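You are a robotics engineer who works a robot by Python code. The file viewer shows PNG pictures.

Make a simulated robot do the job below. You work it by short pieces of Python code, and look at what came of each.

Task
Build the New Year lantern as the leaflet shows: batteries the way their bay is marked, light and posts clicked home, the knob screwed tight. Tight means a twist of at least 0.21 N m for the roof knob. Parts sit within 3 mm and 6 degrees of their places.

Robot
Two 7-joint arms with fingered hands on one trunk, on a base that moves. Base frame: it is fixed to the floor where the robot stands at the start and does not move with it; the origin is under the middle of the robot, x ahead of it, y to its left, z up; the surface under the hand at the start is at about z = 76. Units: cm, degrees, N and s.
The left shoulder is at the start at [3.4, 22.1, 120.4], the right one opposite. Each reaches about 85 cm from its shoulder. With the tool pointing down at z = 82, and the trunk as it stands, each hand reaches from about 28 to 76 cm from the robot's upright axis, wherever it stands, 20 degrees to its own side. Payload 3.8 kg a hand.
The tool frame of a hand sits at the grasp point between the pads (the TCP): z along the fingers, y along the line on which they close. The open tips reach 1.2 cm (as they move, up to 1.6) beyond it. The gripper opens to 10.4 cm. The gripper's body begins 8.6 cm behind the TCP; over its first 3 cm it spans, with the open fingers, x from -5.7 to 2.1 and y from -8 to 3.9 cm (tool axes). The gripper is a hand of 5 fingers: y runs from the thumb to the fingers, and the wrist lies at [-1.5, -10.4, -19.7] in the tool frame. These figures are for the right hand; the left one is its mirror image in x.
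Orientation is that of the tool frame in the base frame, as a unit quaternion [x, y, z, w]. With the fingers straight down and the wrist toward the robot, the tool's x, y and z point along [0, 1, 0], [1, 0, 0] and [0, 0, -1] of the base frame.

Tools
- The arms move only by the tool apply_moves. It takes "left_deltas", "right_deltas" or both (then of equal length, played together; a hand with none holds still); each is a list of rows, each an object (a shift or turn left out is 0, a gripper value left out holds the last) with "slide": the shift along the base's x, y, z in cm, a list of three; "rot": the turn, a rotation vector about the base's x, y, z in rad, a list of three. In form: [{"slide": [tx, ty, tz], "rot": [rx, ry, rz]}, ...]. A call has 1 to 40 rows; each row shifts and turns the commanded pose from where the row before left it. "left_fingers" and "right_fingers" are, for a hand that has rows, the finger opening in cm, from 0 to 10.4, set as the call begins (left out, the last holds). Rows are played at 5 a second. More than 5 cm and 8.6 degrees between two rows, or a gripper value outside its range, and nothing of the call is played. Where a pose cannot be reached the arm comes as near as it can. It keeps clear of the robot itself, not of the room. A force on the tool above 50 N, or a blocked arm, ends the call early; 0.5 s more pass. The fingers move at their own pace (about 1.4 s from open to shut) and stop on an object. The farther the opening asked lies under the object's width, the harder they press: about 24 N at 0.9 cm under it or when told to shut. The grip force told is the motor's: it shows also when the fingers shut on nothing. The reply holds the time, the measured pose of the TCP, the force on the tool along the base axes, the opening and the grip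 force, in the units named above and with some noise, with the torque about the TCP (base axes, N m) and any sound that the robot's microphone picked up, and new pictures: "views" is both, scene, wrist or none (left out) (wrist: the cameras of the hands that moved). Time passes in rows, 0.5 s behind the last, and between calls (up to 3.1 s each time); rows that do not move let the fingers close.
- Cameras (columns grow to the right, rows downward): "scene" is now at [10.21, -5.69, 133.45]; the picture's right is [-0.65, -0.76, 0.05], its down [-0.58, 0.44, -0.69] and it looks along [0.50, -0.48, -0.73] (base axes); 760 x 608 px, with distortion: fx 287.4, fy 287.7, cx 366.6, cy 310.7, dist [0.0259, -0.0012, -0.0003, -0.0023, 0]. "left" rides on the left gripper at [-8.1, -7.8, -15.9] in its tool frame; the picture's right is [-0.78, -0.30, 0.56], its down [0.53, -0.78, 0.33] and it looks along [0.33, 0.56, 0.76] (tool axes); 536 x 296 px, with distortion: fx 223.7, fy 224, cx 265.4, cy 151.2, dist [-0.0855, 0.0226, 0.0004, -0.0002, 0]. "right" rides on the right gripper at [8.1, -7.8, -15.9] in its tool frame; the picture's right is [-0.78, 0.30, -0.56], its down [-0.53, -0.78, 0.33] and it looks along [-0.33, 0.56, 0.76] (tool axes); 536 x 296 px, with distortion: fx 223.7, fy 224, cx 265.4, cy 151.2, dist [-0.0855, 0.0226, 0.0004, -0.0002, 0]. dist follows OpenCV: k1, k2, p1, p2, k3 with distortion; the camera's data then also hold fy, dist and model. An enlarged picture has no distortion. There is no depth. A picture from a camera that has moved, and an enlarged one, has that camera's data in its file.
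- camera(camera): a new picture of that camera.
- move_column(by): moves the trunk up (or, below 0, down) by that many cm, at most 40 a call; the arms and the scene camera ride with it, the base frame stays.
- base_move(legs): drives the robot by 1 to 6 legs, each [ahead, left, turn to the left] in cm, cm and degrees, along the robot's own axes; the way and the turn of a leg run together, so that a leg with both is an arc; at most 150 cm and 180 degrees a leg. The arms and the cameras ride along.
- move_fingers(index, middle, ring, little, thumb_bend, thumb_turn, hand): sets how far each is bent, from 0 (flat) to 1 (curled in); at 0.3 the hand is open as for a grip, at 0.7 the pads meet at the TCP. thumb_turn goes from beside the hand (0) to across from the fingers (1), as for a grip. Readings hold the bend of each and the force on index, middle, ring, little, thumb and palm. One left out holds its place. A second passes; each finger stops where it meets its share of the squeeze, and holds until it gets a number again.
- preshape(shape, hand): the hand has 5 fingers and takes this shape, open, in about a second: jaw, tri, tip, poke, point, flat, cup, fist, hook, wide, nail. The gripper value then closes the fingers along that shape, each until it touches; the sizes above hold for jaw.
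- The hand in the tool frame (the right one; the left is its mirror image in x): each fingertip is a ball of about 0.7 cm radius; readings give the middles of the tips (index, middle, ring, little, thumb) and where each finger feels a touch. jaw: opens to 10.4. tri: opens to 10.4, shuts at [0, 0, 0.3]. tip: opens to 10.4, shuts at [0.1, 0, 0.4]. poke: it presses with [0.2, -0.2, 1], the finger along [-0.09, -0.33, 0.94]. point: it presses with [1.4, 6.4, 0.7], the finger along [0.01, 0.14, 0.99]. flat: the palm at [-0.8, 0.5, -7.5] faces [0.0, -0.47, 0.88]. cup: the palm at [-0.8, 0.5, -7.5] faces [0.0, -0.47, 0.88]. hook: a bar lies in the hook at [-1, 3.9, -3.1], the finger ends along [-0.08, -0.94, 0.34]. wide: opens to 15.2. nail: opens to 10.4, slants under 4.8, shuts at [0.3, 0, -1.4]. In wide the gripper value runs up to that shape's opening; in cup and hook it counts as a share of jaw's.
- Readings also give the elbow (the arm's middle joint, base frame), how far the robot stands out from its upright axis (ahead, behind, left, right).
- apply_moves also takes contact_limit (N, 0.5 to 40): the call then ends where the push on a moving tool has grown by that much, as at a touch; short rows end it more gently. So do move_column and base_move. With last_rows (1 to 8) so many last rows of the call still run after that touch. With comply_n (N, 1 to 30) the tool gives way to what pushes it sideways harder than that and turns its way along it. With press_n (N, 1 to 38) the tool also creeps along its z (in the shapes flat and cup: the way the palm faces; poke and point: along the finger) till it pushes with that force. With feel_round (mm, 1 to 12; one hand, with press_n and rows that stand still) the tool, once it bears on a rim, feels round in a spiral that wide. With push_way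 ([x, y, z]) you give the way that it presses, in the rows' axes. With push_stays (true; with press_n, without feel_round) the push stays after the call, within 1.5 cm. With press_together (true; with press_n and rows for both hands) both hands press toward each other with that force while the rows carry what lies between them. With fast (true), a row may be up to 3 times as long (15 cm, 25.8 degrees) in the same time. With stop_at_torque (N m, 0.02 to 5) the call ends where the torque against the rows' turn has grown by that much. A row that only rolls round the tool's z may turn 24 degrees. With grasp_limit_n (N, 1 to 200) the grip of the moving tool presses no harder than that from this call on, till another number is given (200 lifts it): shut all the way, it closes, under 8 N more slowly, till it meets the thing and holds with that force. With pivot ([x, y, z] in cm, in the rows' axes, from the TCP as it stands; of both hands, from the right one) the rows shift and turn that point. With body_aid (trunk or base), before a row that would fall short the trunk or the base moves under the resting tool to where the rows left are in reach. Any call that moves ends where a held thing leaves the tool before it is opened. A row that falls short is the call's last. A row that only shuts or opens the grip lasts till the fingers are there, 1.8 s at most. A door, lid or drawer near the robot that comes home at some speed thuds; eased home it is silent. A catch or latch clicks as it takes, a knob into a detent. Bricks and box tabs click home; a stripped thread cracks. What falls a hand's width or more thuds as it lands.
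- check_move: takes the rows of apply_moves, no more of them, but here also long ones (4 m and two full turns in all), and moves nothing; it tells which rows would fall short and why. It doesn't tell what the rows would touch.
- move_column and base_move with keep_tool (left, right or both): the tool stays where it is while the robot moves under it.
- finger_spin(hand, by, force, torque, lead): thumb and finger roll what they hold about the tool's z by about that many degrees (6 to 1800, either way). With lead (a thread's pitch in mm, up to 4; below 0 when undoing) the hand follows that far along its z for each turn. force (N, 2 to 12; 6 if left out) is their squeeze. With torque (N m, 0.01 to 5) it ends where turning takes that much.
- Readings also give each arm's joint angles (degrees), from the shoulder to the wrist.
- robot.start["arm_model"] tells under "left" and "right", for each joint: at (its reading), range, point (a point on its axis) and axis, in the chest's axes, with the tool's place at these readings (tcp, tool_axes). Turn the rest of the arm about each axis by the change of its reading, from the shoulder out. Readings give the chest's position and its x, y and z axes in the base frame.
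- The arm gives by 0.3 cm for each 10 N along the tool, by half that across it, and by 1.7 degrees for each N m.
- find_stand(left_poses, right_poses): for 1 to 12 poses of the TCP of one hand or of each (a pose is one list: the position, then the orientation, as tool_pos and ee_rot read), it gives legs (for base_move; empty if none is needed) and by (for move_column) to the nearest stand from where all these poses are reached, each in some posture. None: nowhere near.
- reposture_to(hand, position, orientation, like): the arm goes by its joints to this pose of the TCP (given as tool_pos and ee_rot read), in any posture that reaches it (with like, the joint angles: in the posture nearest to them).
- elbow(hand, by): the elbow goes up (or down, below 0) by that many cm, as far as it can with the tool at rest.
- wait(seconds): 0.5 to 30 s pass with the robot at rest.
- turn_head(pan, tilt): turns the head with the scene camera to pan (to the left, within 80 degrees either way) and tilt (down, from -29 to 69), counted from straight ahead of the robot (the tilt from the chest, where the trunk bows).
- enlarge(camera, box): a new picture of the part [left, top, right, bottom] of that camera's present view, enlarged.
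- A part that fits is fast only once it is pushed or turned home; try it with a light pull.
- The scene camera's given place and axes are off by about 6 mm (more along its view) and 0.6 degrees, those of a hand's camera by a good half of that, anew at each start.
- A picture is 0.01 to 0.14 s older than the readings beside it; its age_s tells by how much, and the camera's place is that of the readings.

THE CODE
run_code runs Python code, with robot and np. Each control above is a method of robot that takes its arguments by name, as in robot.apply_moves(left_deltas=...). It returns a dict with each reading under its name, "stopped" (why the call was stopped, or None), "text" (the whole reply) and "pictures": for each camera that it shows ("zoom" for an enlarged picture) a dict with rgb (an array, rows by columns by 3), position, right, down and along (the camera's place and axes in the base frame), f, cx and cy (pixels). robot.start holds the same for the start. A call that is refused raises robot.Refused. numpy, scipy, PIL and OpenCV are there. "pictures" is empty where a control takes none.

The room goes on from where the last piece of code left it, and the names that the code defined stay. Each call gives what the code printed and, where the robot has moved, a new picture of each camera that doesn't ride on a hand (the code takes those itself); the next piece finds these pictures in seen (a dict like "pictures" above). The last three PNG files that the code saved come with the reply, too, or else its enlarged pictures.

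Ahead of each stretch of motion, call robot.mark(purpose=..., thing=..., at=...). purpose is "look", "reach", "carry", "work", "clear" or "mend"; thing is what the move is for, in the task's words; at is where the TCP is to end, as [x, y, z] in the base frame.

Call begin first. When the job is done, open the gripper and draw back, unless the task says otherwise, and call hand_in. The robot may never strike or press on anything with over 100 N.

Request:
begin()

```text
The code runs in /workdir/runs/start0.
time: 0.0
left_tool_pos: [45.95, -6.99, 102.95]
left_ee_rot: [0.707, 0.707, 0.0, 0.001]
left_contact_force: [-0.2, 0.3, 0.1]
left_torque: [0.0, 0.0, -0.02]
left_grip_width: 10.4
left_grip_force: 0.1
left_shape: jaw
left_bend: [0.3, 0.3, 0.3, 0.3, 0.3, 0.97]
left_finger forces: [0.1, 0.1, 0.0, 0.0, 0.1, 0.0]
left_fingertips: [[-0.6, 5.79, 0.26], [1.07, 5.88, 0.33], [2.78, 5.98, -0.06], [4.25, 5.67, -1.88], [-0.01, -5.94, 0.22]]
left_joint angles: [50.7, -4.2, -47.2, 105.6, 4.0, -114.6, 48.9]
left_elbow: [25.62, 17.63, 101.68]
right_tool_pos: [41.63, -42.92, 108.87]
right_ee_rot: [0.707, 0.707, 0.0, 0.0]
right_contact_force: [-0.3, -0.2, -0.3]
right_torque: [0.04, 0.0, 0.03]
right_grip_width: 10.37
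right_grip_force: 0.0
right_shape: jaw
right_bend: [0.3, 0.3, 0.3, 0.3, 0.3, 0.97]
right_finger forces: [0.1, 0.0, 0.0, 0.0, 0.0, 0.0]
right_fingertips: [[0.61, 5.8, 0.24], [-1.1, 5.86, 0.31], [-2.81, 5.96, 0.02], [-4.3, 5.67, -1.94], [0.01, -5.89, 0.2]]
right_joint angles: [13.7, 53.5, 29.7, 119.7, 60.3, -102.1, 8.4]
right_elbow: [8.22, -46.39, 104.84]
trunk travel left (down, up): [-27.9, 17.8]
robot x, y, heading: [-0.02, -0.04, 0.0]
stands out: [53.5, 32.2, 29.5, 53.4]
chest position: [-0.48, 0.02, 120.7]
chest axes: [[0.9964, 0.0, -0.0845], [0.0, 1.0, 0.0001], [0.0845, -0.0001, 0.9964]]
head pan, tilt: [-40.5, 42.9]
at 0 s; pictures: scene
```

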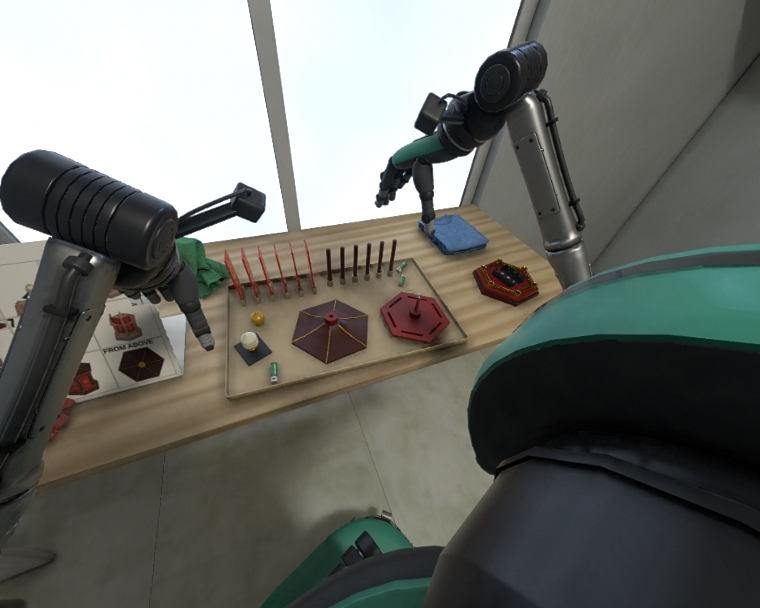

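```python
from PIL import Image
import json
print(robot.start.keys())
print(robot.start['arm_model'])
r=robot.enlarge(camera='scene',box=[200,220,480,420]); Image.fromarray(r['pictures']['zoom']['rgb']).save('a.png')
print(r['text'])
r=robot.enlarge(camera='scene',box=[0,230,200,420]); Image.fromarray(r['pictures']['zoom']['rgb']).save('b.png')
r=robot.enlarge(camera='scene',box=[450,235,560,320]); Image.fromarray(r['pictures']['zoom']['rgb']).save('c.png')
print({k:v for k,v in r['pictures']['zoom'].items() if k!='rgb'})
```

```text
dict_keys(['stopped', 'text', 'time', 'left_tool_pos', 'left_ee_rot', 'left_contact_force', 'left_torque', 'left_grip_width', 'left_grip_force', 'left_shape', 'left_bend', 'left_finger forces', 'left_fingertips', 'left_joint angles', 'left_elbow', 'right_tool_pos', 'right_ee_rot', 'right_contact_force', 'right_torque', 'right_grip_width', 'right_grip_force', 'right_shape', 'right_bend', 'right_finger forces', 'right_fingertips', 'right_joint angles', 'right_elbow', 'trunk travel left (down, up)', 'robot x, y, heading', 'stands out', 'chest position', 'chest axes', 'head pan, tilt', 'pictures', 'arm_model'])
{'left': {'at': [50.66, -4.22, -47.17, 105.59, 3.97, -114.62, 48.87], 'range': [[-66.0, 170.0], [-23.0, 147.0], [-147.0, 147.0], [2.0, 144.0], [-164.0, 164.0], [-115.0, 115.0], [-172.0, 172.0]], 'point': [[3.98, 15.22, 0.02], [3.98, 22.13, 0.02], [10.73, 21.48, -5.52], [27.65, 17.81, -16.78], [31.92, 9.84, -10.69], [35.66, -5.43, 5.13], [39.33, -5.43, 1.03]], 'axis': [[0.0, -1.0, 0.0001], [0.6338, 0.0001, 0.7735], [-0.7714, 0.0736, 0.6321], [-0.5035, -0.6781, -0.5354], [-0.1676, 0.6846, -0.7094], [-0.561, -0.6579, -0.5024], [-0.6671, 0.0001, 0.7449]], 'slides': [False, False, False, False, False, False, False], 'tcp': [47.73, -6.93, -13.64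], 'tool_axes': [[-0.0001, 1.0, -0.0002], [0.9964, 0.0001, 0.0845], [0.0845, -0.0002, -0.9964]]}, 'right': {'at': [13.7, 53.52, 29.74, 119.71, 60.33, -102.1, 8.37], 'range': [[-66.0, 170.0], [-23.0, 147.0], [-147.0, 147.0], [2.0, 144.0], [-164.0, 164.0], [-115.0, 115.0], [-172.0, 172.0]], 'point': [[3.97, -15.19, 0.03], [3.97, -22.09, 0.03], [5.21, -29.14, -5.03], [10.31, -46.45, -15.08], [17.86, -47.45, -7.28], [30.81, -44.27, 10.59], [34.48, -44.27, 6.49]], 'axis': [[0.0, -1.0, 0.0001], [-0.9715, 0.0, -0.237], [0.1409, -0.8041, -0.5775], [-0.6474, -0.5162, 0.5608], [0.5807, 0.1425, 0.8015], [0.1085, -0.9893, 0.0972], [0.6672, 0.0, -0.7449]], 'slides': [False, False, False, False, False, False, False], 'tcp': [42.89, -42.77, -8.18], 'tool_axes': [[-0.0001, 1.0, -0.0002], [0.9964, 0.0001, 0.0845], [0.0845, -0.0001, -0.9964]]}}
2.74 times; it has an f, cx and cy of its own
{'position': array([ 10.21,  -5.69, 133.45]), 'right': array([-0.6472, -0.7604,  0.0548]), 'down': array([-0.5778,  0.4424, -0.6859]), 'along': array([ 0.4973, -0.4755, -0.7257]), 'f': 2006.5, 'cx': -581.4, 'cy': 534.1, 'age_s': 0.022}
at 0 s; pictures: a.png, b.png, c.png
```

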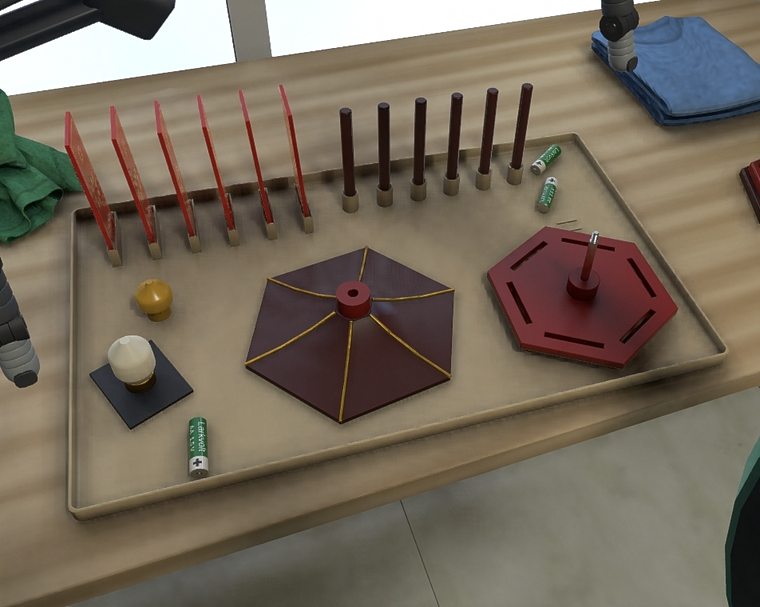

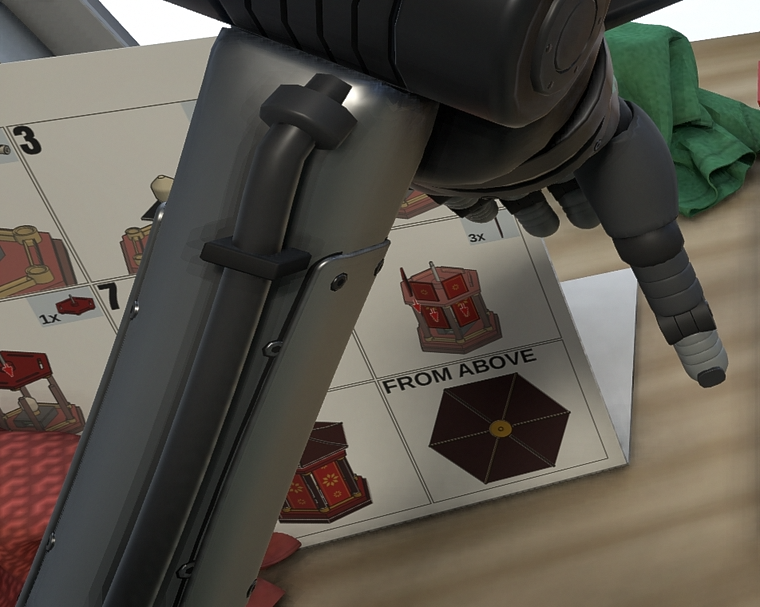

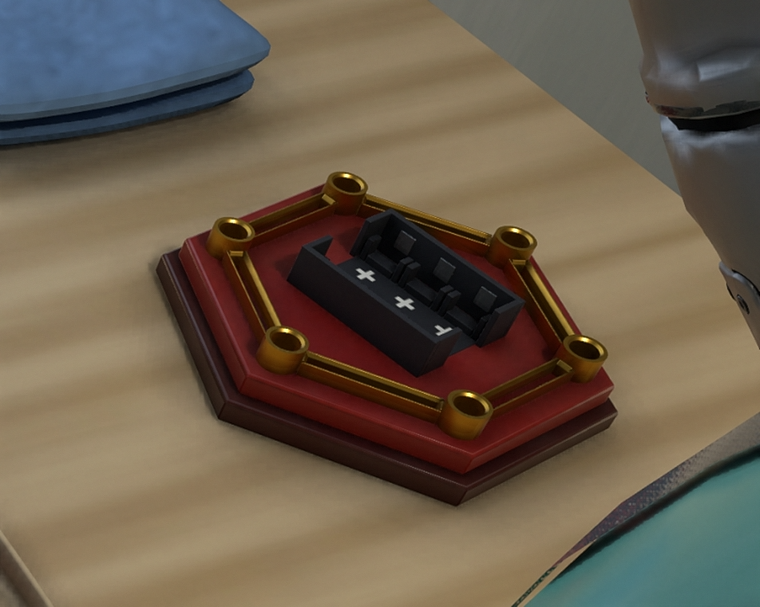

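```python
def sv(r,cam,name,scale=1):
    im=Image.fromarray(r['pictures'][cam]['rgb'])
    if scale!=1: im=im.resize((int(im.width*scale),int(im.height*scale)),Image.LANCZOS)
    im.save(name)
rl=robot.camera(camera='left'); sv(rl,'left','a.png',2)
rr=robot.camera(camera='right'); sv(rr,'right','b.png',2)
print({k:v for k,v in rl['pictures']['left'].items() if k!='rgb'})
print({k:v for k,v in rr['pictures']['right'].items() if k!='rgb'})
print({k:v for k,v in robot.start['pictures']['scene'].items() if k!='rgb'})
```

```text
{'position': array([ 38.15, -14.94, 119.05]), 'right': array([-0.2949, -0.7756, -0.5581]), 'down': array([-0.7768,  0.5347, -0.3327]), 'along': array([ 0.5565,  0.3355, -0.7601]), 'f': 223.7, 'cx': 265.4, 'cy': 151.2, 'fy': 224.0, 'dist': array([-0.0855,  0.0226,  0.0004, -0.0002,  0.    ]), 'model': 'radial', 'age_s': 0.017}
{'position': array([ 33.76, -34.69, 124.83]), 'right': array([ 0.2943, -0.7758,  0.5581]), 'down': array([-0.7772, -0.5342, -0.3326]), 'along': array([ 0.5562, -0.3358, -0.7602]), 'f': 223.7, 'cx': 265.4, 'cy': 151.2, 'fy': 224.0, 'dist': array([-0.0855,  0.0226,  0.0004, -0.0002,  0.    ]), 'model': 'radial', 'age_s': 0.026}
{'position': array([ 10.21,  -5.69, 133.45]), 'right': array([-0.6472, -0.7604,  0.0548]), 'down': array([-0.5778,  0.4424, -0.6859]), 'along': array([ 0.4973, -0.4755, -0.7257]), 'f': 287.4, 'cx': 366.6, 'cy': 310.7, 'fy': 287.7, 'dist': array([ 0.0259, -0.0012, -0.0003, -0.0023,  0.    ]), 'model': 'radial', 'age_s': 0.022}
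at 0 s; pictures: a.png, b.png
```

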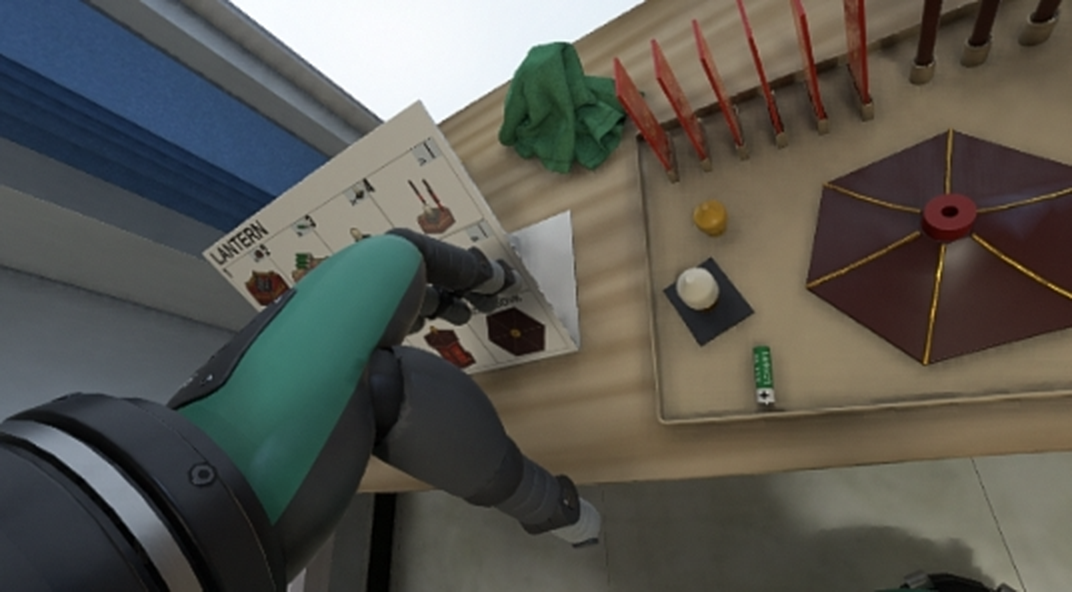

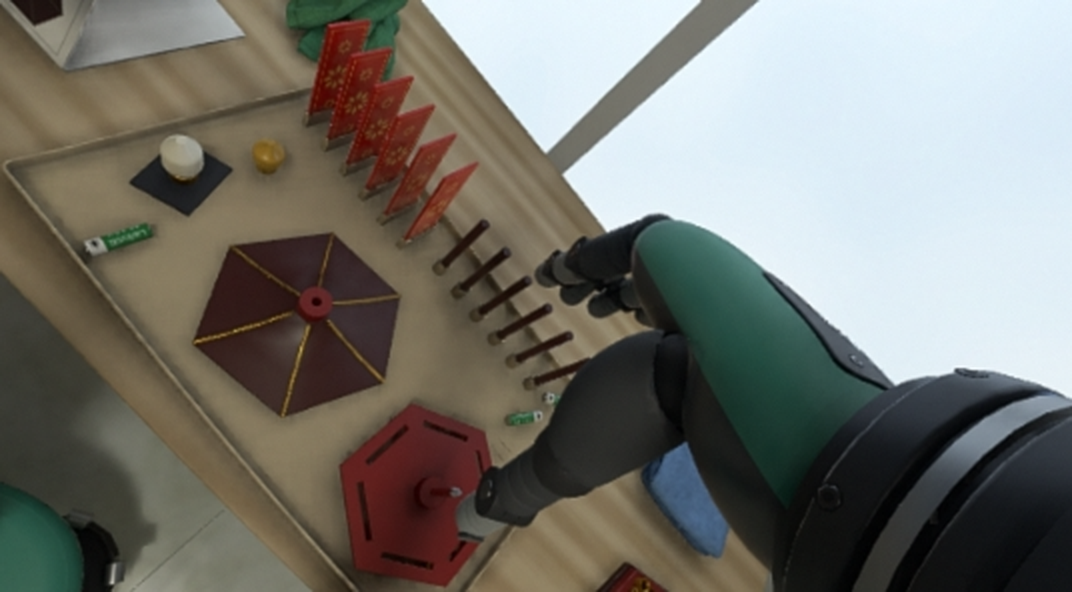

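```python
import cv2
from scipy.spatial.transform import Rotation as Rot
np.set_printoptions(precision=2,suppress=True,linewidth=160)
def KD(p):
    K=np.array([[p['f'],0,p['cx']],[0,p.get('fy',p['f']),p['cy']],[0,0,1.]])
    D=np.array(p['dist'],float) if 'dist' in p else np.zeros(5)
    return K,D
def RM(p):
    R=np.array([p['right'],p['down'],p['along']],float).T
    U,S,Vt=np.linalg.svd(R); return U@Vt
def ray(p,uv):
    K,D=KD(p)
    n=cv2.undistortPointsIter(np.array([[uv]],float),K,D,None,None,(3,50,1e-10))[0,0]
    d=RM(p)@np.array([n[0],n[1],1]); return np.array(p['position'],float),d/np.linalg.norm(d)
def hit(p,uv,z=76):
    o,d=ray(p,uv); return o+d*(z-o[2])/d[2]
def proj(p,X):
    K,D=KD(p); X=np.atleast_2d(np.array(X,float))
    c=(X-np.array(p['position']))@RM(p)
    return cv2.projectPoints(c,np.zeros(3),np.zeros(3),K,D)[0].reshape(-1,2)
def tri(*obs):
    A=np.zeros((3,3));b=np.zeros(3);rs=[]
    for p,uv in obs:
        o,d=ray(p,uv);M=np.eye(3)-np.outer(d,d);A+=M;b+=M@o;rs.append((o,M))
    X=np.linalg.solve(A,b); return X,[round(float(np.linalg.norm(M@(X-o))),2) for o,M in rs]
S0=robot.start['pictures']['scene']; L0=rl['pictures']['left']; R0=rr['pictures']['right']
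for n,uv,z in [('base',(506,283),77),('ceil',(414,317),77),('roof',(330,330),77),('light',(252,349),76),('knob',(258,321),76),('bat1',(274,372),77),('bat2',(402,281),77),('bat3',(402,266),77),('post1',(330,285),76),('post6',(391,275),76),('pan1',(244,305),76),('pan6',(315,293),76),('trayFL',(228,398),76),('trayFR',(467,341),76),('trayBR',(414,259),77),('trayBL',(228,287),77),('edge1',(40,485),76),('edge2',(500,343),76),('corner',(473,204),76),('far',(210,242),76),('leaf',(183,375),76),('leaf2',(80,402),76),('blue',(455,235),77)]:
    print(n,hit(S0,uv,z))
print(tri((S0,(331,317)),(L0,(475,105.5)),(R0,(158,151))))
print(tri((S0,(228,398)),(L0,(331,210)),(R0,(3,82))))
```

```text
base [ 31.57 -84.61  77.  ]
ceil [ 39.36 -51.31  77.  ]
roof [ 49.42 -31.01  77.  ]
light [ 56.62 -13.64  76.  ]
knob [ 63.86 -18.68  76.  ]
bat1 [ 47.18 -14.47  77.  ]
bat2 [ 51.77 -59.24  77.  ]
bat3 [ 56.97 -64.49  77.  ]
post1 [ 64.21 -41.48  76.  ]
post6 [ 56.64 -59.44  76.  ]
pan1 [ 71.35 -18.37  76.  ]
pan6 [ 63.96 -36.05  76.  ]
trayFL [48.13 -4.5  76.  ]
trayFR [ 25.75 -56.92  76.  ]
trayBR [ 57.22 -70.4   77.  ]
trayBL [ 79.46 -17.73  77.  ]
edge1 [52.16 23.86 76.  ]
edge2 [ 20.04 -63.21  76.  ]
corner [  70.09 -122.37   76.  ]
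far [105.28 -22.24  76.  ]
leaf [59.18  0.63 76.  ]
leaf2 [65.   17.27 76.  ]
blue [ 58.25 -93.74  77.  ]
(array([ 51.98, -32.91,  78.69]), [0.33, 0.15, 0.29])
(array([49.67, -4.18, 74.5 ]), [0.54, 0.1, 0.49])
at 0 s; pictures: none, as the robot has not moved
```

```python
ST={}
def upd(r):
    for k,v in r.items():
        if k not in('pictures','text'): ST[k]=v
    return r
upd(robot.start)
def pos(h): return np.array(ST[h+'_tool_pos'],float)
def ori(h): return Rot.from_quat(ST[h+'_ee_rot'])
def mkrows(p0,R0_,way,step=4.0,ang=7.5):
    rows=[];p=np.array(p0,float);R=R0_
    for w in way:
        q=np.array(w[0],float);Q=w[1] if w[1] is not None else R
        st=w[2] if len(w)>2 else step
        rv=(Q*R.inv()).as_rotvec()
        n=max(1,int(np.ceil(max(np.linalg.norm(q-p)/st,np.degrees(np.linalg.norm(rv))/ang)-1e-9)))
        for i in range(n): rows.append({'slide':[float(x) for x in (q-p)/n],'rot':[float(x) for x in rv/n]})
        p=q;R=Q
    return rows
rows=mkrows(pos('left'),ori('left'),[([35,30,102],Rot.from_euler('z',20,degrees=True)*ori('left'))])
print(robot.check_move(left_deltas=rows)['text'])
```

```text
left hand would fall short: row 7, 8, 9, 10 (row 7: joint 4 at its end (1 is at the shoulder); short by 0.9 cm and 0.0 degrees; the last pose is in reach with the trunk moved by 10.0 cm; with body_aid the robot looks for a place from which the rows are in reach)
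left fingertips at the last pose, as now bent (base frame): [[40.5, 31.5, 101.8], [40.0, 33.1, 101.7], [39.6, 34.7, 102.1], [38.8, 36.0, 104.0], [29.3, 28.0, 101.9]]
at 0 s; pictures: scene
```

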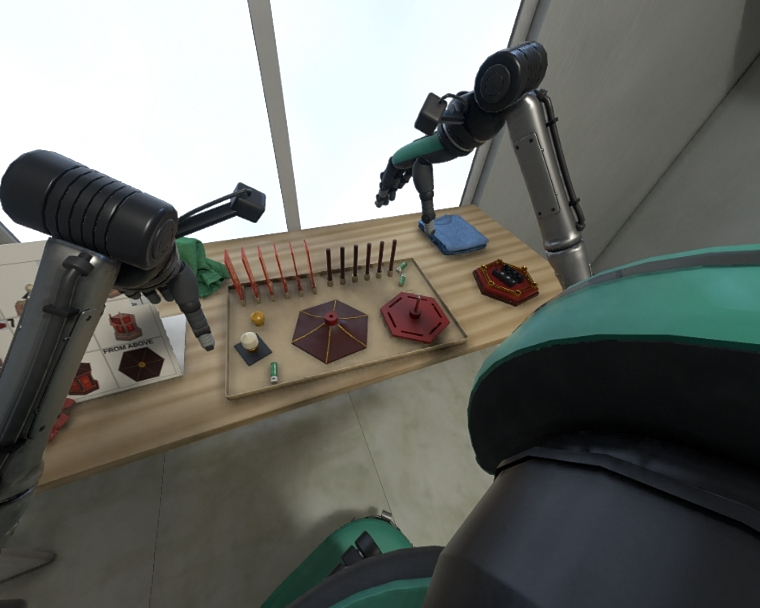

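```python
rows=mkrows(pos('left'),ori('left'),[([39,38,102],Rot.from_euler('z',25,degrees=True)*ori('left'))])
t=robot.check_move(left_deltas=rows)['text'];print(t)
if 'fall short' not in t:
    robot.mark(purpose='look',thing='leaflet',at=[39,38,102])
    r=upd(robot.apply_moves(left_deltas=rows)); print(r['text'])
    r=upd(robot.turn_head(pan=10,tilt=33)); S1=r['pictures']['scene']
```

```text
every row is in reach
left fingertips at the last pose, as now bent (base frame): [[44.4, 40.0, 101.8], [43.8, 41.5, 101.7], [43.2, 43.1, 102.1], [42.3, 44.4, 104.0], [33.6, 35.6, 101.9]]
time: 3.1
left_tool_pos: [39.24, 38.12, 102.15]
left_ee_rot: [0.537, 0.844, 0.001, 0.0]
left_contact_force: [1.1, -0.2, 0.1]
left_torque: [-0.02, -0.02, -0.01]
left_grip_width: 10.4
left_grip_force: 0.1
left_shape: jaw
left_bend: [0.3, 0.3, 0.3, 0.3, 0.3, 0.97]
left_finger forces: [0.1, 0.1, 0.1, 0.0, 0.0, 0.0]
left_fingertips: [[-0.6, 5.79, 0.26], [1.07, 5.88, 0.33], [2.78, 5.98, -0.06], [4.25, 5.67, -1.88], [-0.01, -5.94, 0.22]]
left_joint angles: [45.2, 108.0, -42.8, 136.6, 63.4, -63.1, 70.5]
left_elbow: [0.41, 50.44, 127.58]
right_tool_pos: [41.65, -42.93, 108.82]
right_ee_rot: [0.707, 0.707, 0.0, 0.0]
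right_contact_force: [0.6, 0.3, 0.2]
right_torque: [0.0, -0.02, 0.0]
right_grip_width: 10.37
right_grip_force: 0.1
right_shape: jaw
right_bend: [0.3, 0.3, 0.3, 0.3, 0.3, 0.97]
right_finger forces: [0.1, 0.0, 0.0, 0.1, 0.0, 0.1]
right_fingertips: [[0.61, 5.8, 0.24], [-1.1, 5.86, 0.31], [-2.81, 5.96, 0.02], [-4.3, 5.67, -1.94], [0.01, -5.89, 0.2]]
right_joint angles: [13.6, 53.4, 29.7, 119.7, 60.2, -102.0, 8.3]
right_elbow: [8.28, -46.39, 104.77]
left joints allow a turn about the tool's z of: [220.0, -50.0]
trunk travel left (down, up): [-27.9, 17.8]
robot x, y, heading: [-0.02, -0.04, 0.0]
stands out: [49.2, 32.2, 57.9, 53.4]
chest position: [-0.54, 0.0, 120.67]
chest axes: [[0.9965, 0.0, -0.084], [0.0, 1.0, 0.0001], [0.084, -0.0001, 0.9965]]
head pan, tilt: [-40.5, 42.9]
at 5 s; pictures: scene
```

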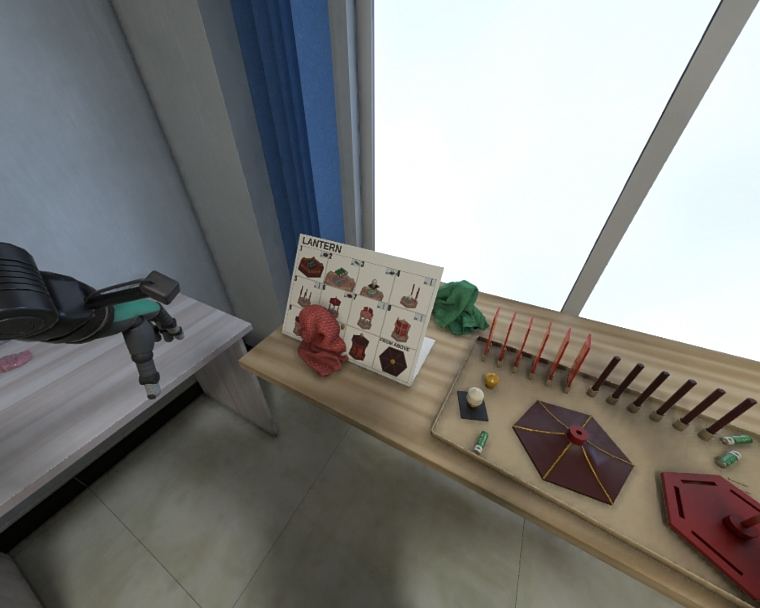

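```python
def zoom(cam,box,name=None):
    r=robot.enlarge(camera=cam,box=[int(b) for b in box]); p=r['pictures']['zoom']
    if name: Image.fromarray(p['rgb']).save(name)
    return p
z=zoom('scene',[270,225,460,390],'a.png')
z=zoom('scene',[285,230,375,302],'b.png')
z=zoom('scene',[355,252,445,324],'c.png')
```

```text
at 5 s; pictures: a.png, b.png, c.png
```

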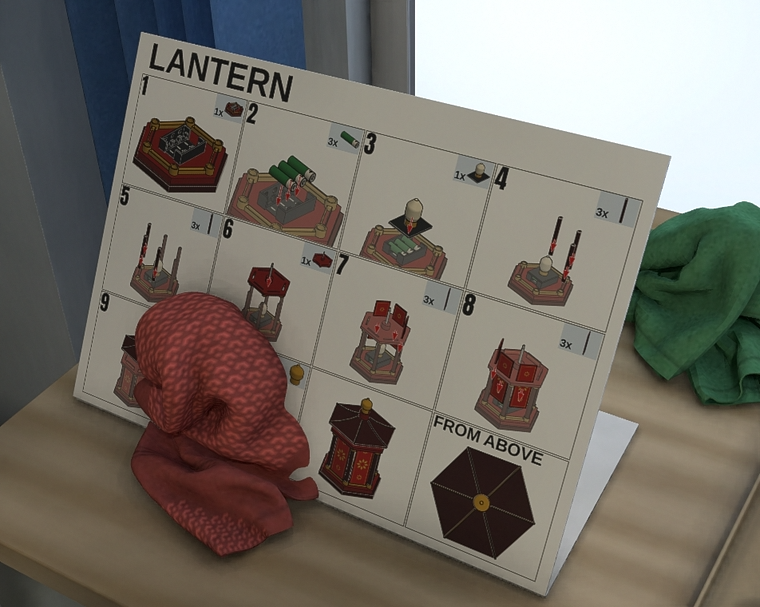

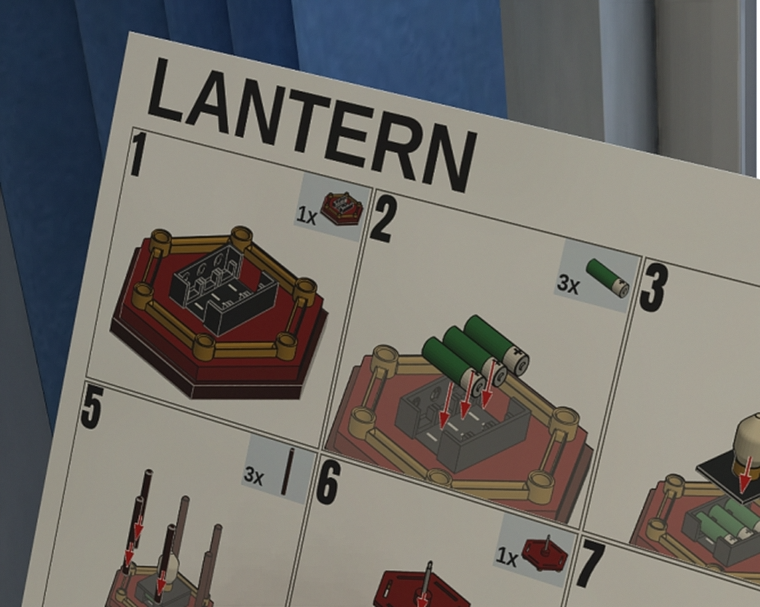

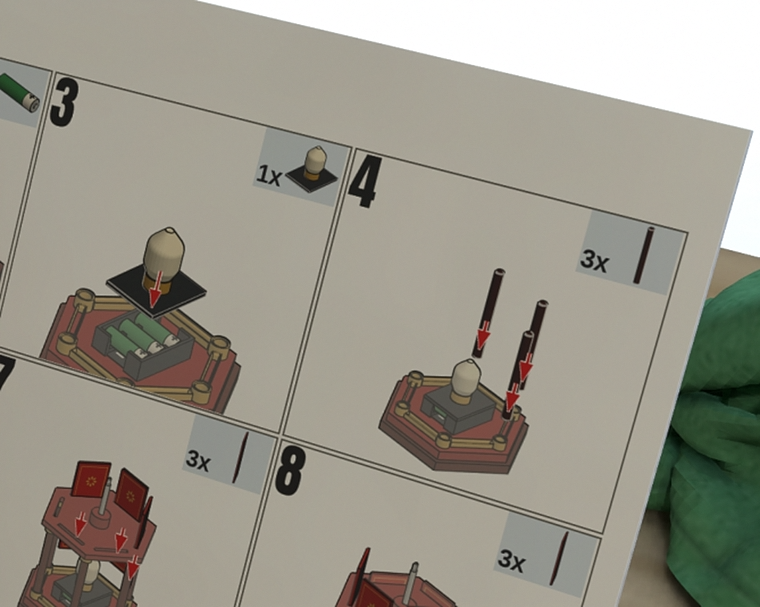

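```python
z=zoom('scene',[278,272,368,344],'a.png')
z=zoom('scene',[345,290,435,362],'b.png')
z=zoom('scene',[330,320,420,392],'c.png')
```

```text
at 5 s; pictures: a.png, b.png, c.png
```

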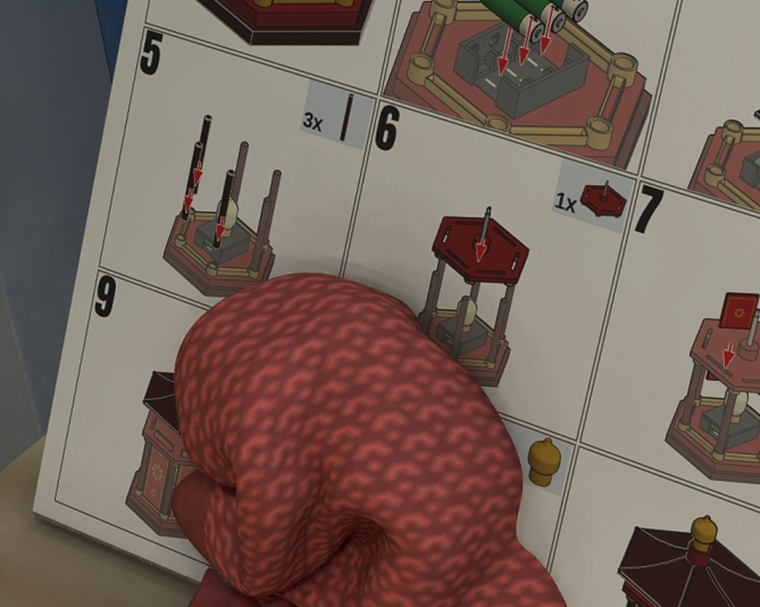

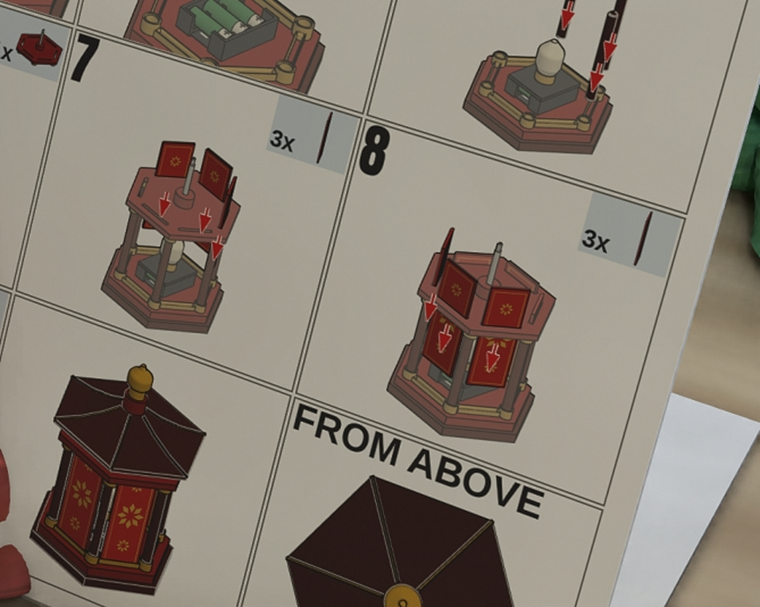

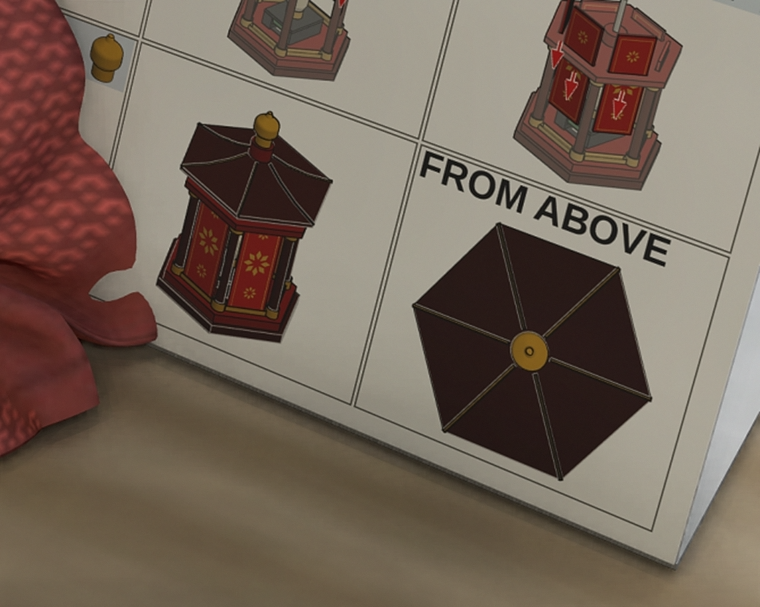

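```python
import time, pickle
PIC={}
def zoom(cam,box,name=None,key=None):
    r=robot.enlarge(camera=cam,box=[int(round(b)) for b in box]); p=r['pictures']['zoom']; p['cam']=cam
    p['tool']={h:(list(ST[h+'_tool_pos']),list(ST[h+'_ee_rot'])) for h in('left','right')}
    if name: Image.fromarray(p['rgb']).save(name)
    if key: PIC[key]=p
    return p
z=zoom('scene',[420,345,545,470],'a.png','s1a')
z=zoom('scene',[470,295,610,407],'b.png','s1b')
z=zoom('scene',[575,345,760,493],'c.png','s1c')
z=zoom('scene',[500,385,650,510],None,'s1d')
print(z['rgb'].shape)
```

```text
(607, 760, 3)
at 5 s; pictures: a.png, b.png, c.png
```

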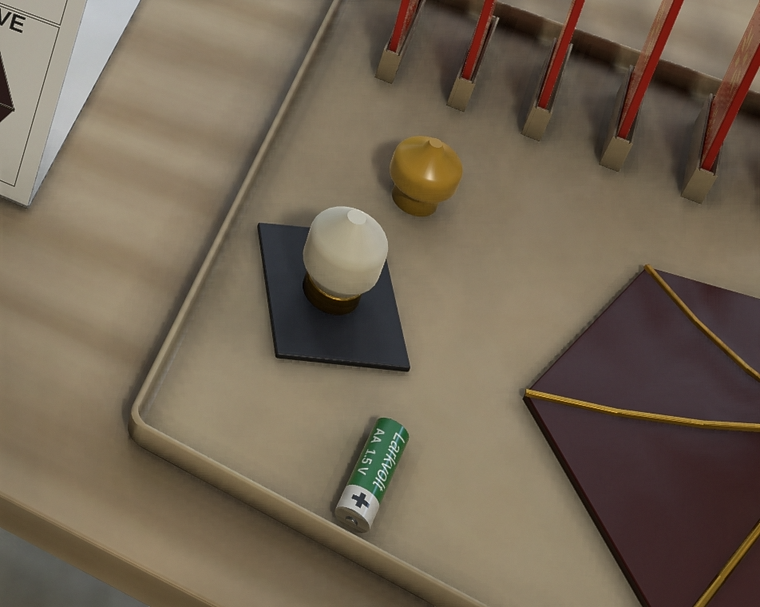

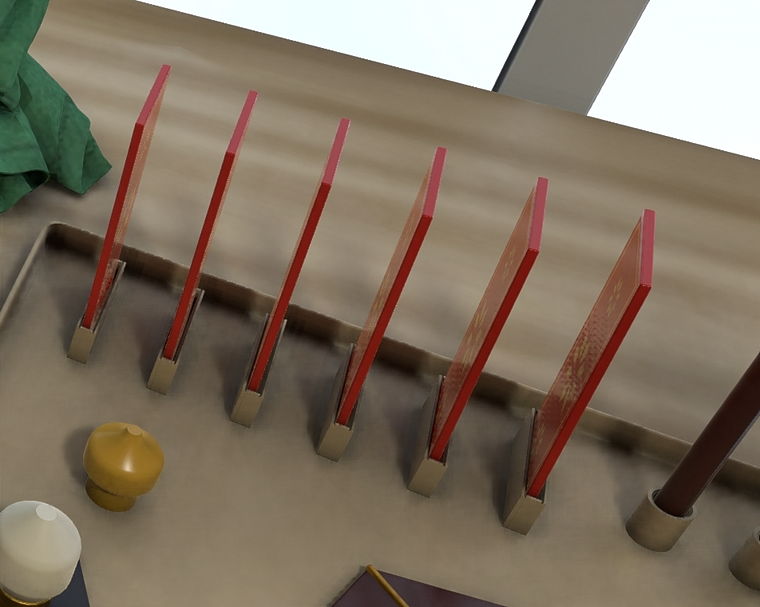

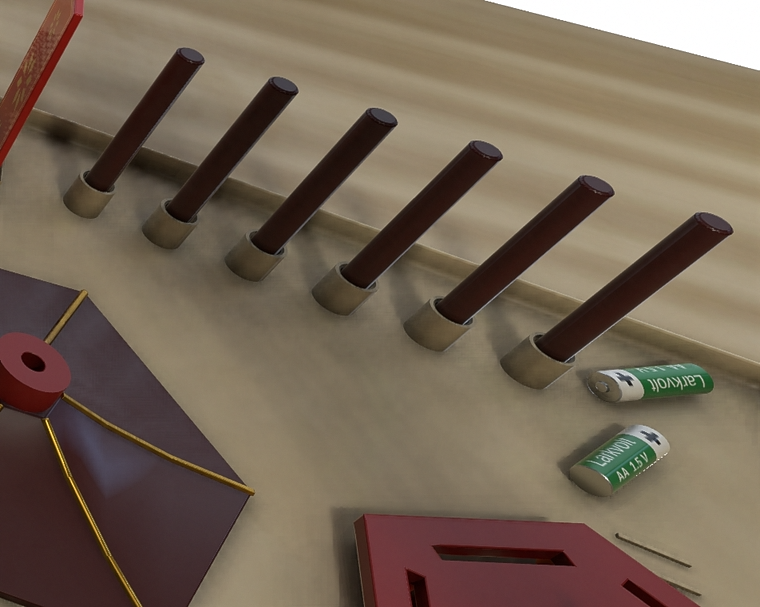

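```python
z=zoom('right',[20,50,160,140],'a.png','r0a')
z=zoom('right',[140,0,260,130],'b.png','r0b')
z=zoom('right',[200,100,310,230],'c.png','r0c')
z=zoom('right',[85,105,215,215],None,'r0d')
z=zoom('right',[160,190,270,296],None,'r0e')
print(z['rgb'].shape)
```

```text
(294, 536, 3)
at 5 s; pictures: a.png, b.png, c.png
```

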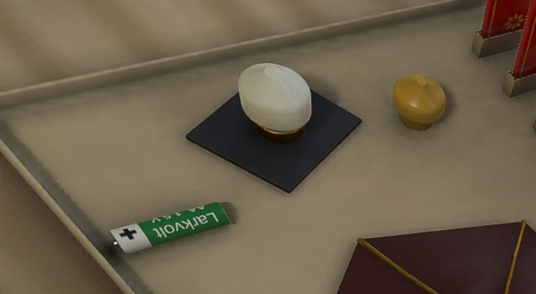

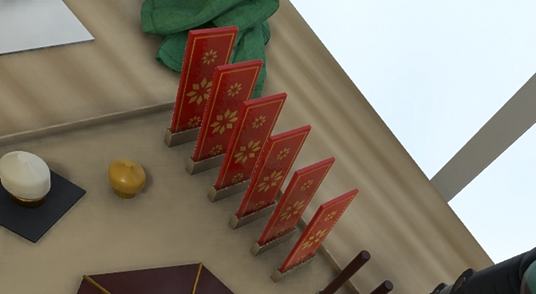

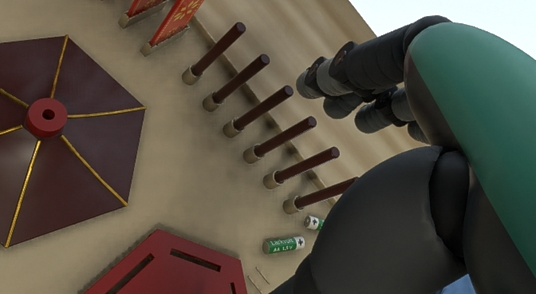

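```python
from PIL import ImageDraw
def hires(cam,box,k=4.0,key=None):
    """stitch enlarged pictures into one undistorted pinhole picture"""
    W,H=(760,608) if cam=='scene' else (536,296)
    l,t,r_,b=box; l=max(0,l);t=max(0,t);r_=min(W,r_);b=min(H,b)
    tw,th=W/k,H/k
    nx=max(1,int(np.ceil((r_-l-tw)/(tw*0.8)))+1); ny=max(1,int(np.ceil((b-t-th)/(th*0.8)))+1)
    xs=np.linspace(l,r_-tw,nx) if nx>1 else [min(max(0,(l+r_-tw)/2),W-tw)]
    ys=np.linspace(t,b-th,ny) if ny>1 else [min(max(0,(t+b-th)/2),H-th)]
    tiles=[zoom(cam,[x,y,x+tw,y+th]) for y in ys for x in xs]
    f=(287.4 if cam=='scene' else 223.7)*k
    ex=np.array([[(-p['cx'])/p['f'],(-p['cy'])/p['f'],(p['rgb'].shape[1]-1-p['cx'])/p['f'],(p['rgb'].shape[0]-1-p['cy'])/p['f']] for p in tiles])
    x0,y0,x1,y1=ex[:,0].min(),ex[:,1].min(),ex[:,2].max(),ex[:,3].max()
    w,h=int((x1-x0)*f)+1,int((y1-y0)*f)+1; cx,cy=-x0*f,-y0*f
    acc=np.zeros((h,w,3),np.float32);ws=np.zeros((h,w),np.float32)
    for p in tiles:
        s=f/p['f'];M=np.array([[s,0,cx-s*p['cx']],[0,s,cy-s*p['cy']]])
        hh,ww=p['rgb'].shape[:2]
        wt=np.minimum.outer(np.minimum(np.arange(hh),np.arange(hh)[::-1]),np.minimum(np.arange(ww),np.arange(ww)[::-1])).astype(np.float32)**2+1e-3
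        a=cv2.warpAffine(p['rgb'].astype(np.float32),M,(w,h),flags=cv2.INTER_CUBIC,borderMode=cv2.BORDER_REPLICATE)
        m=cv2.warpAffine(wt,M,(w,h),flags=cv2.INTER_LINEAR)
        acc+=a*m[...,None];ws+=m
    q={k_:np.mean([p[k_] for p in tiles],axis=0) for k_ in('position','right','down','along')}
    q.update(rgb=np.clip(acc/np.maximum(ws,1e-6)[...,None],0,255).astype(np.uint8),f=f,cx=cx,cy=cy,cam=cam,tool=tiles[0]['tool'],base=list(ST['robot x, y, heading']))
    if key:
        PIC[key]=q; pickle.dump(q,open('pic_%s.pkl'%key,'wb'))
    return q
def show(p,name,box=None,scale=None,pts=None,lines=None,gamma=0.75,tick=None):
    im=p['rgb'];h,w=im.shape[:2]
    l,t,r_,b=[int(x) for x in (box or [0,0,w,h])]
    if scale is None: scale=min(1200/(r_-l),1000/(b-t))
    M=np.array([[scale,0,-l*scale],[0,scale,-t*scale]],float)
    src=im if scale>=0.8 else cv2.GaussianBlur(im,(0,0),0.4/scale)
    o=cv2.warpAffine(src,M,(int((r_-l)*scale),int((b-t)*scale)),flags=cv2.INTER_CUBIC)
    o=(255*(o/255.)**gamma).astype(np.uint8)
    I=Image.fromarray(o);d=ImageDraw.Draw(I)
    tick=tick or [s for s in(5,10,20,50,100,200,500) if s*scale>=55][0]
    for x in range(-(-l//tick)*tick,r_,tick):
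        d.line([((x-l)*scale,0),((x-l)*scale,7)],fill=(0,255,255));d.text(((x-l)*scale+2,6),str(x),fill=(0,255,255))
    for y in range(-(-t//tick)*tick,b,tick):
        d.line([(0,(y-t)*scale),(7,(y-t)*scale)],fill=(0,255,255));d.text((8,(y-t)*scale-4),str(y),fill=(0,255,255))
    if lines is not None:
        for L in lines:
            d.line([((x-l)*scale,(y-t)*scale) for x,y in L],fill=(0,255,0))
    if pts is not None:
        for x,y in pts:
            X,Y=(x-l)*scale,(y-t)*scale; d.line([(X-4,Y),(X+4,Y)],fill=(0,255,255));d.line([(X,Y-4),(X,Y+4)],fill=(0,255,255))
    if name: I.save(name)
    return I
p=hires('scene',[410,290,760,608],4,'S1'); show(p,'a.png')
p=hires('right',[0,0,320,296],5,'R0'); show(p,'b.png')
print(PIC['S1']['rgb'].shape,PIC['R0']['rgb'].shape)
C0=dict(position=[10.21,-5.69,133.45],right=[-0.6472,-0.7604,0.0548],down=[-0.5778,0.4424,-0.6859],along=[0.4973,-0.4755,-0.7257],f=2006.5,cx=-581.4,cy=534.1)
so=np.array([hit(C0,uv,78.5) for uv in [(345,184),(514,238),(585,350),(468,406),(285,343),(231,230)]]);c=so.mean(0)
print(so,c,np.linalg.norm(so-c,axis=1),np.degrees(np.arctan2(*(so-c)[:,1::-1].T)))
print(np.array([hit(C0,uv,79.3) for uv in [(390,210),(525,302),(437,342),(305,247)]]))
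```

```text
(1246, 1368, 3) (1604, 1742, 3)
[[ 38.53 -91.21  78.5 ]
 [ 31.4  -94.04  78.5 ]
 [ 25.37 -89.14  78.5 ]
 [ 26.67 -81.52  78.5 ]
 [ 33.76 -78.7   78.5 ]
 [ 39.8  -83.64  78.5 ]] [ 32.59 -86.37  78.5 ] [7.66 7.76 7.73 7.65 7.76 7.71] [ -39.14  -98.84 -159.02  140.63   81.32   20.81]
[[ 35.73 -89.91  79.3 ]
 [ 28.43 -88.83  79.3 ]
 [ 29.41 -83.1   79.3 ]
 [ 36.6  -84.2   79.3 ]]
at 5 s; pictures: a.png, b.png
```

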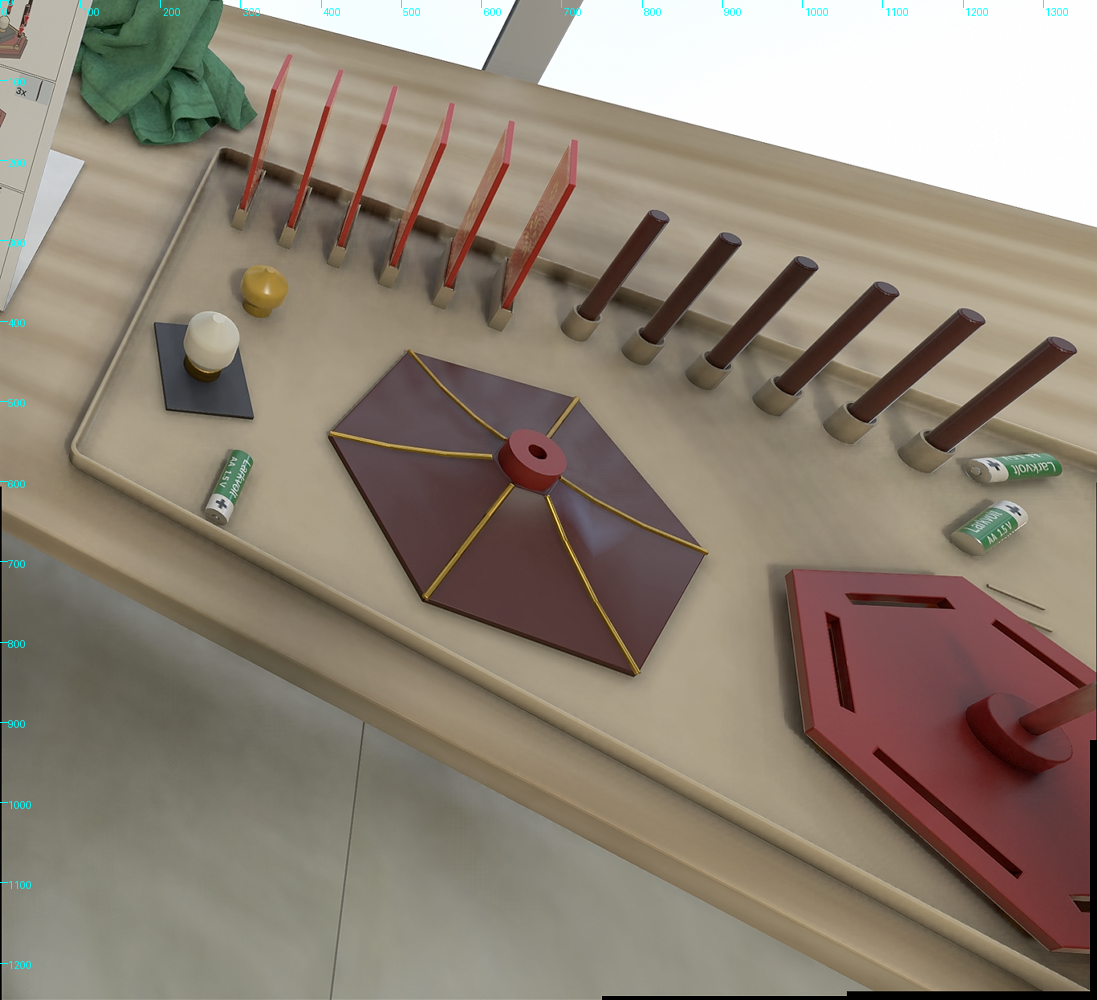

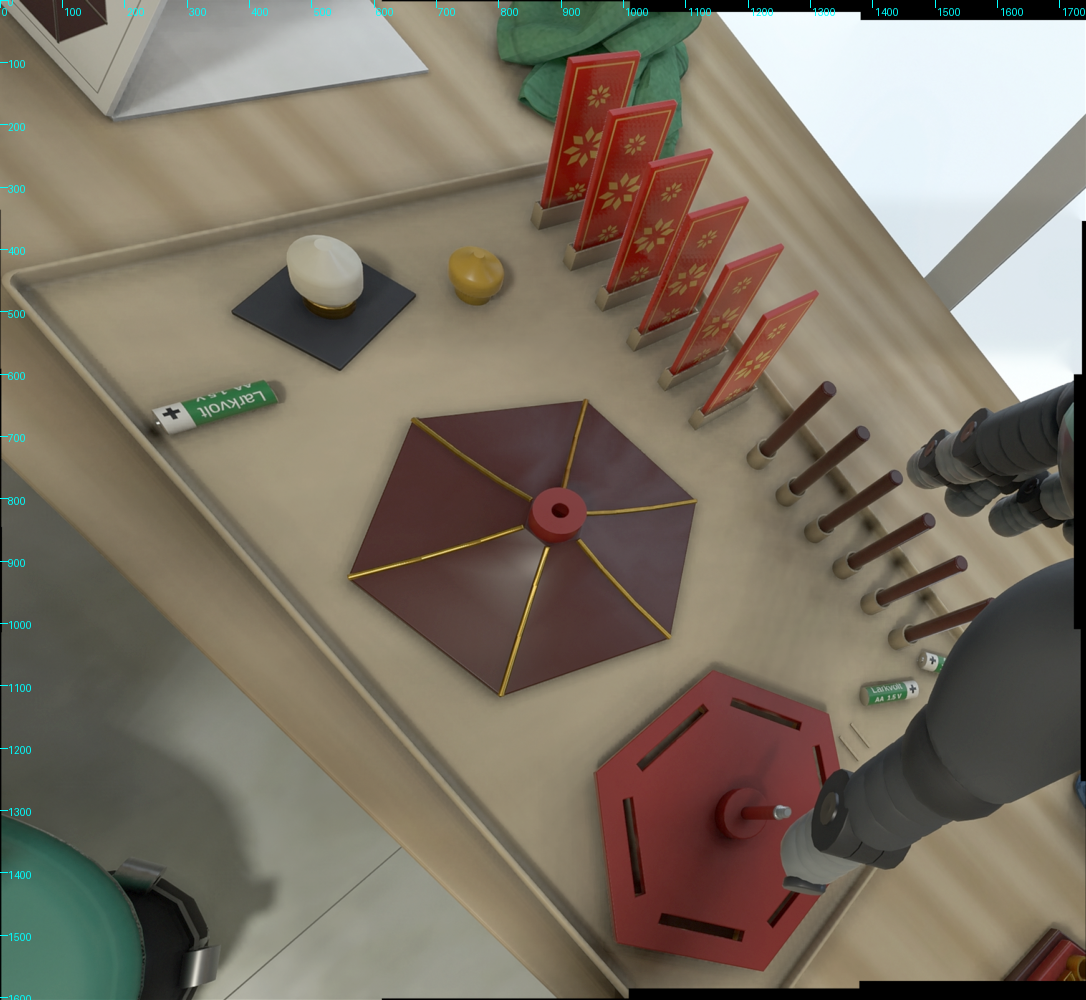

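```python
sa=1000/1246; sb=1000/1604
A=lambda x,y:(PIC['S1'],(x/sa,y/sa)); B=lambda x,y:(PIC['R0'],(x/sb,y/sb))
feat={'post1':((658,216),(829,387)),'post2':((730,239),(863,432)),'post3':((806,262),(896,476)),'post4':((887,288),(929,520)),'post5':((972,315),(962,563)),
'roofhole':((538,452),(560,510)),'roofA':((331,433),(413,420)),'roofB':((410,352),(586,401)),'roofC':((577,399),(695,501)),'roofD':((707,552),(670,636)),'roofE':((638,673),(501,695)),'roofF':((426,598),(349,577)),
'lightA':((167,410),(232,312)),'lightB':((253,417),(340,369)),'pan1n':((274,91),(569,59)),'pan1f':((289,55),(638,52)),'pan6n':((572,184),(765,313)),'pan6f':((574,141),(817,292)),
'ceilA':((793,571),(714,671)),'ceilB':((962,577),(829,713)),'ceilF':((812,728),(598,772)),'knobtop':((268,269),(474,251)),'bulbtop':((217,317),(319,241)),'hold6':((497,328),(694,427))}
for k,(a,b) in feat.items(): print(k,*tri(A(*a),B(*b)))
```

```text
post1 [ 64.45 -42.38  88.89] [0.63, 0.63]
post2 [ 62.96 -45.86  88.92] [0.65, 0.65]
post3 [ 61.43 -49.26  89.06] [0.63, 0.63]
post4 [ 59.96 -52.78  89.05] [0.65, 0.65]
post5 [ 58.63 -56.41  88.91] [0.66, 0.66]
roofhole [ 50.72 -33.07  80.76] [0.73, 0.73]
roofA [ 53.   -22.81  76.13] [0.66, 0.66]
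roofB [ 60.7  -29.93  76.23] [0.68, 0.68]
roofC [ 58.36 -40.11  76.41] [0.69, 0.69]
roofD [ 48.52 -43.44  76.2 ] [0.79, 0.79]
roofE [ 40.74 -36.36  75.9 ] [0.77, 0.77]
roofF [ 42.99 -26.    75.91] [0.77, 0.77]
lightA [ 53.39 -12.07  75.58] [0.72, 0.72]
lightB [ 53.69 -17.92  75.69] [0.67, 0.67]
pan1n [ 71.93 -18.88  90.54] [0.54, 0.54]
pan1f [ 76.71 -20.82  90.53] [0.47, 0.47]
pan6n [ 64.33 -36.24  91.05] [0.64, 0.64]
pan6f [ 68.93 -38.25  90.91] [0.54, 0.54]
ceilA [ 47.58 -47.11  77.08] [0.75, 0.75]
ceilB [ 48.78 -56.42  77.16] [0.77, 0.77]
ceilF [ 39.02 -43.51  76.72] [0.74, 0.74]
knobtop [ 63.52 -19.51  80.15] [0.61, 0.61]
bulbtop [ 57.1  -14.68  81.75] [0.65, 0.65]
hold6 [ 64.17 -37.14  75.94] [0.61, 0.61]
at 5 s; pictures: none, as the robot has not moved
```

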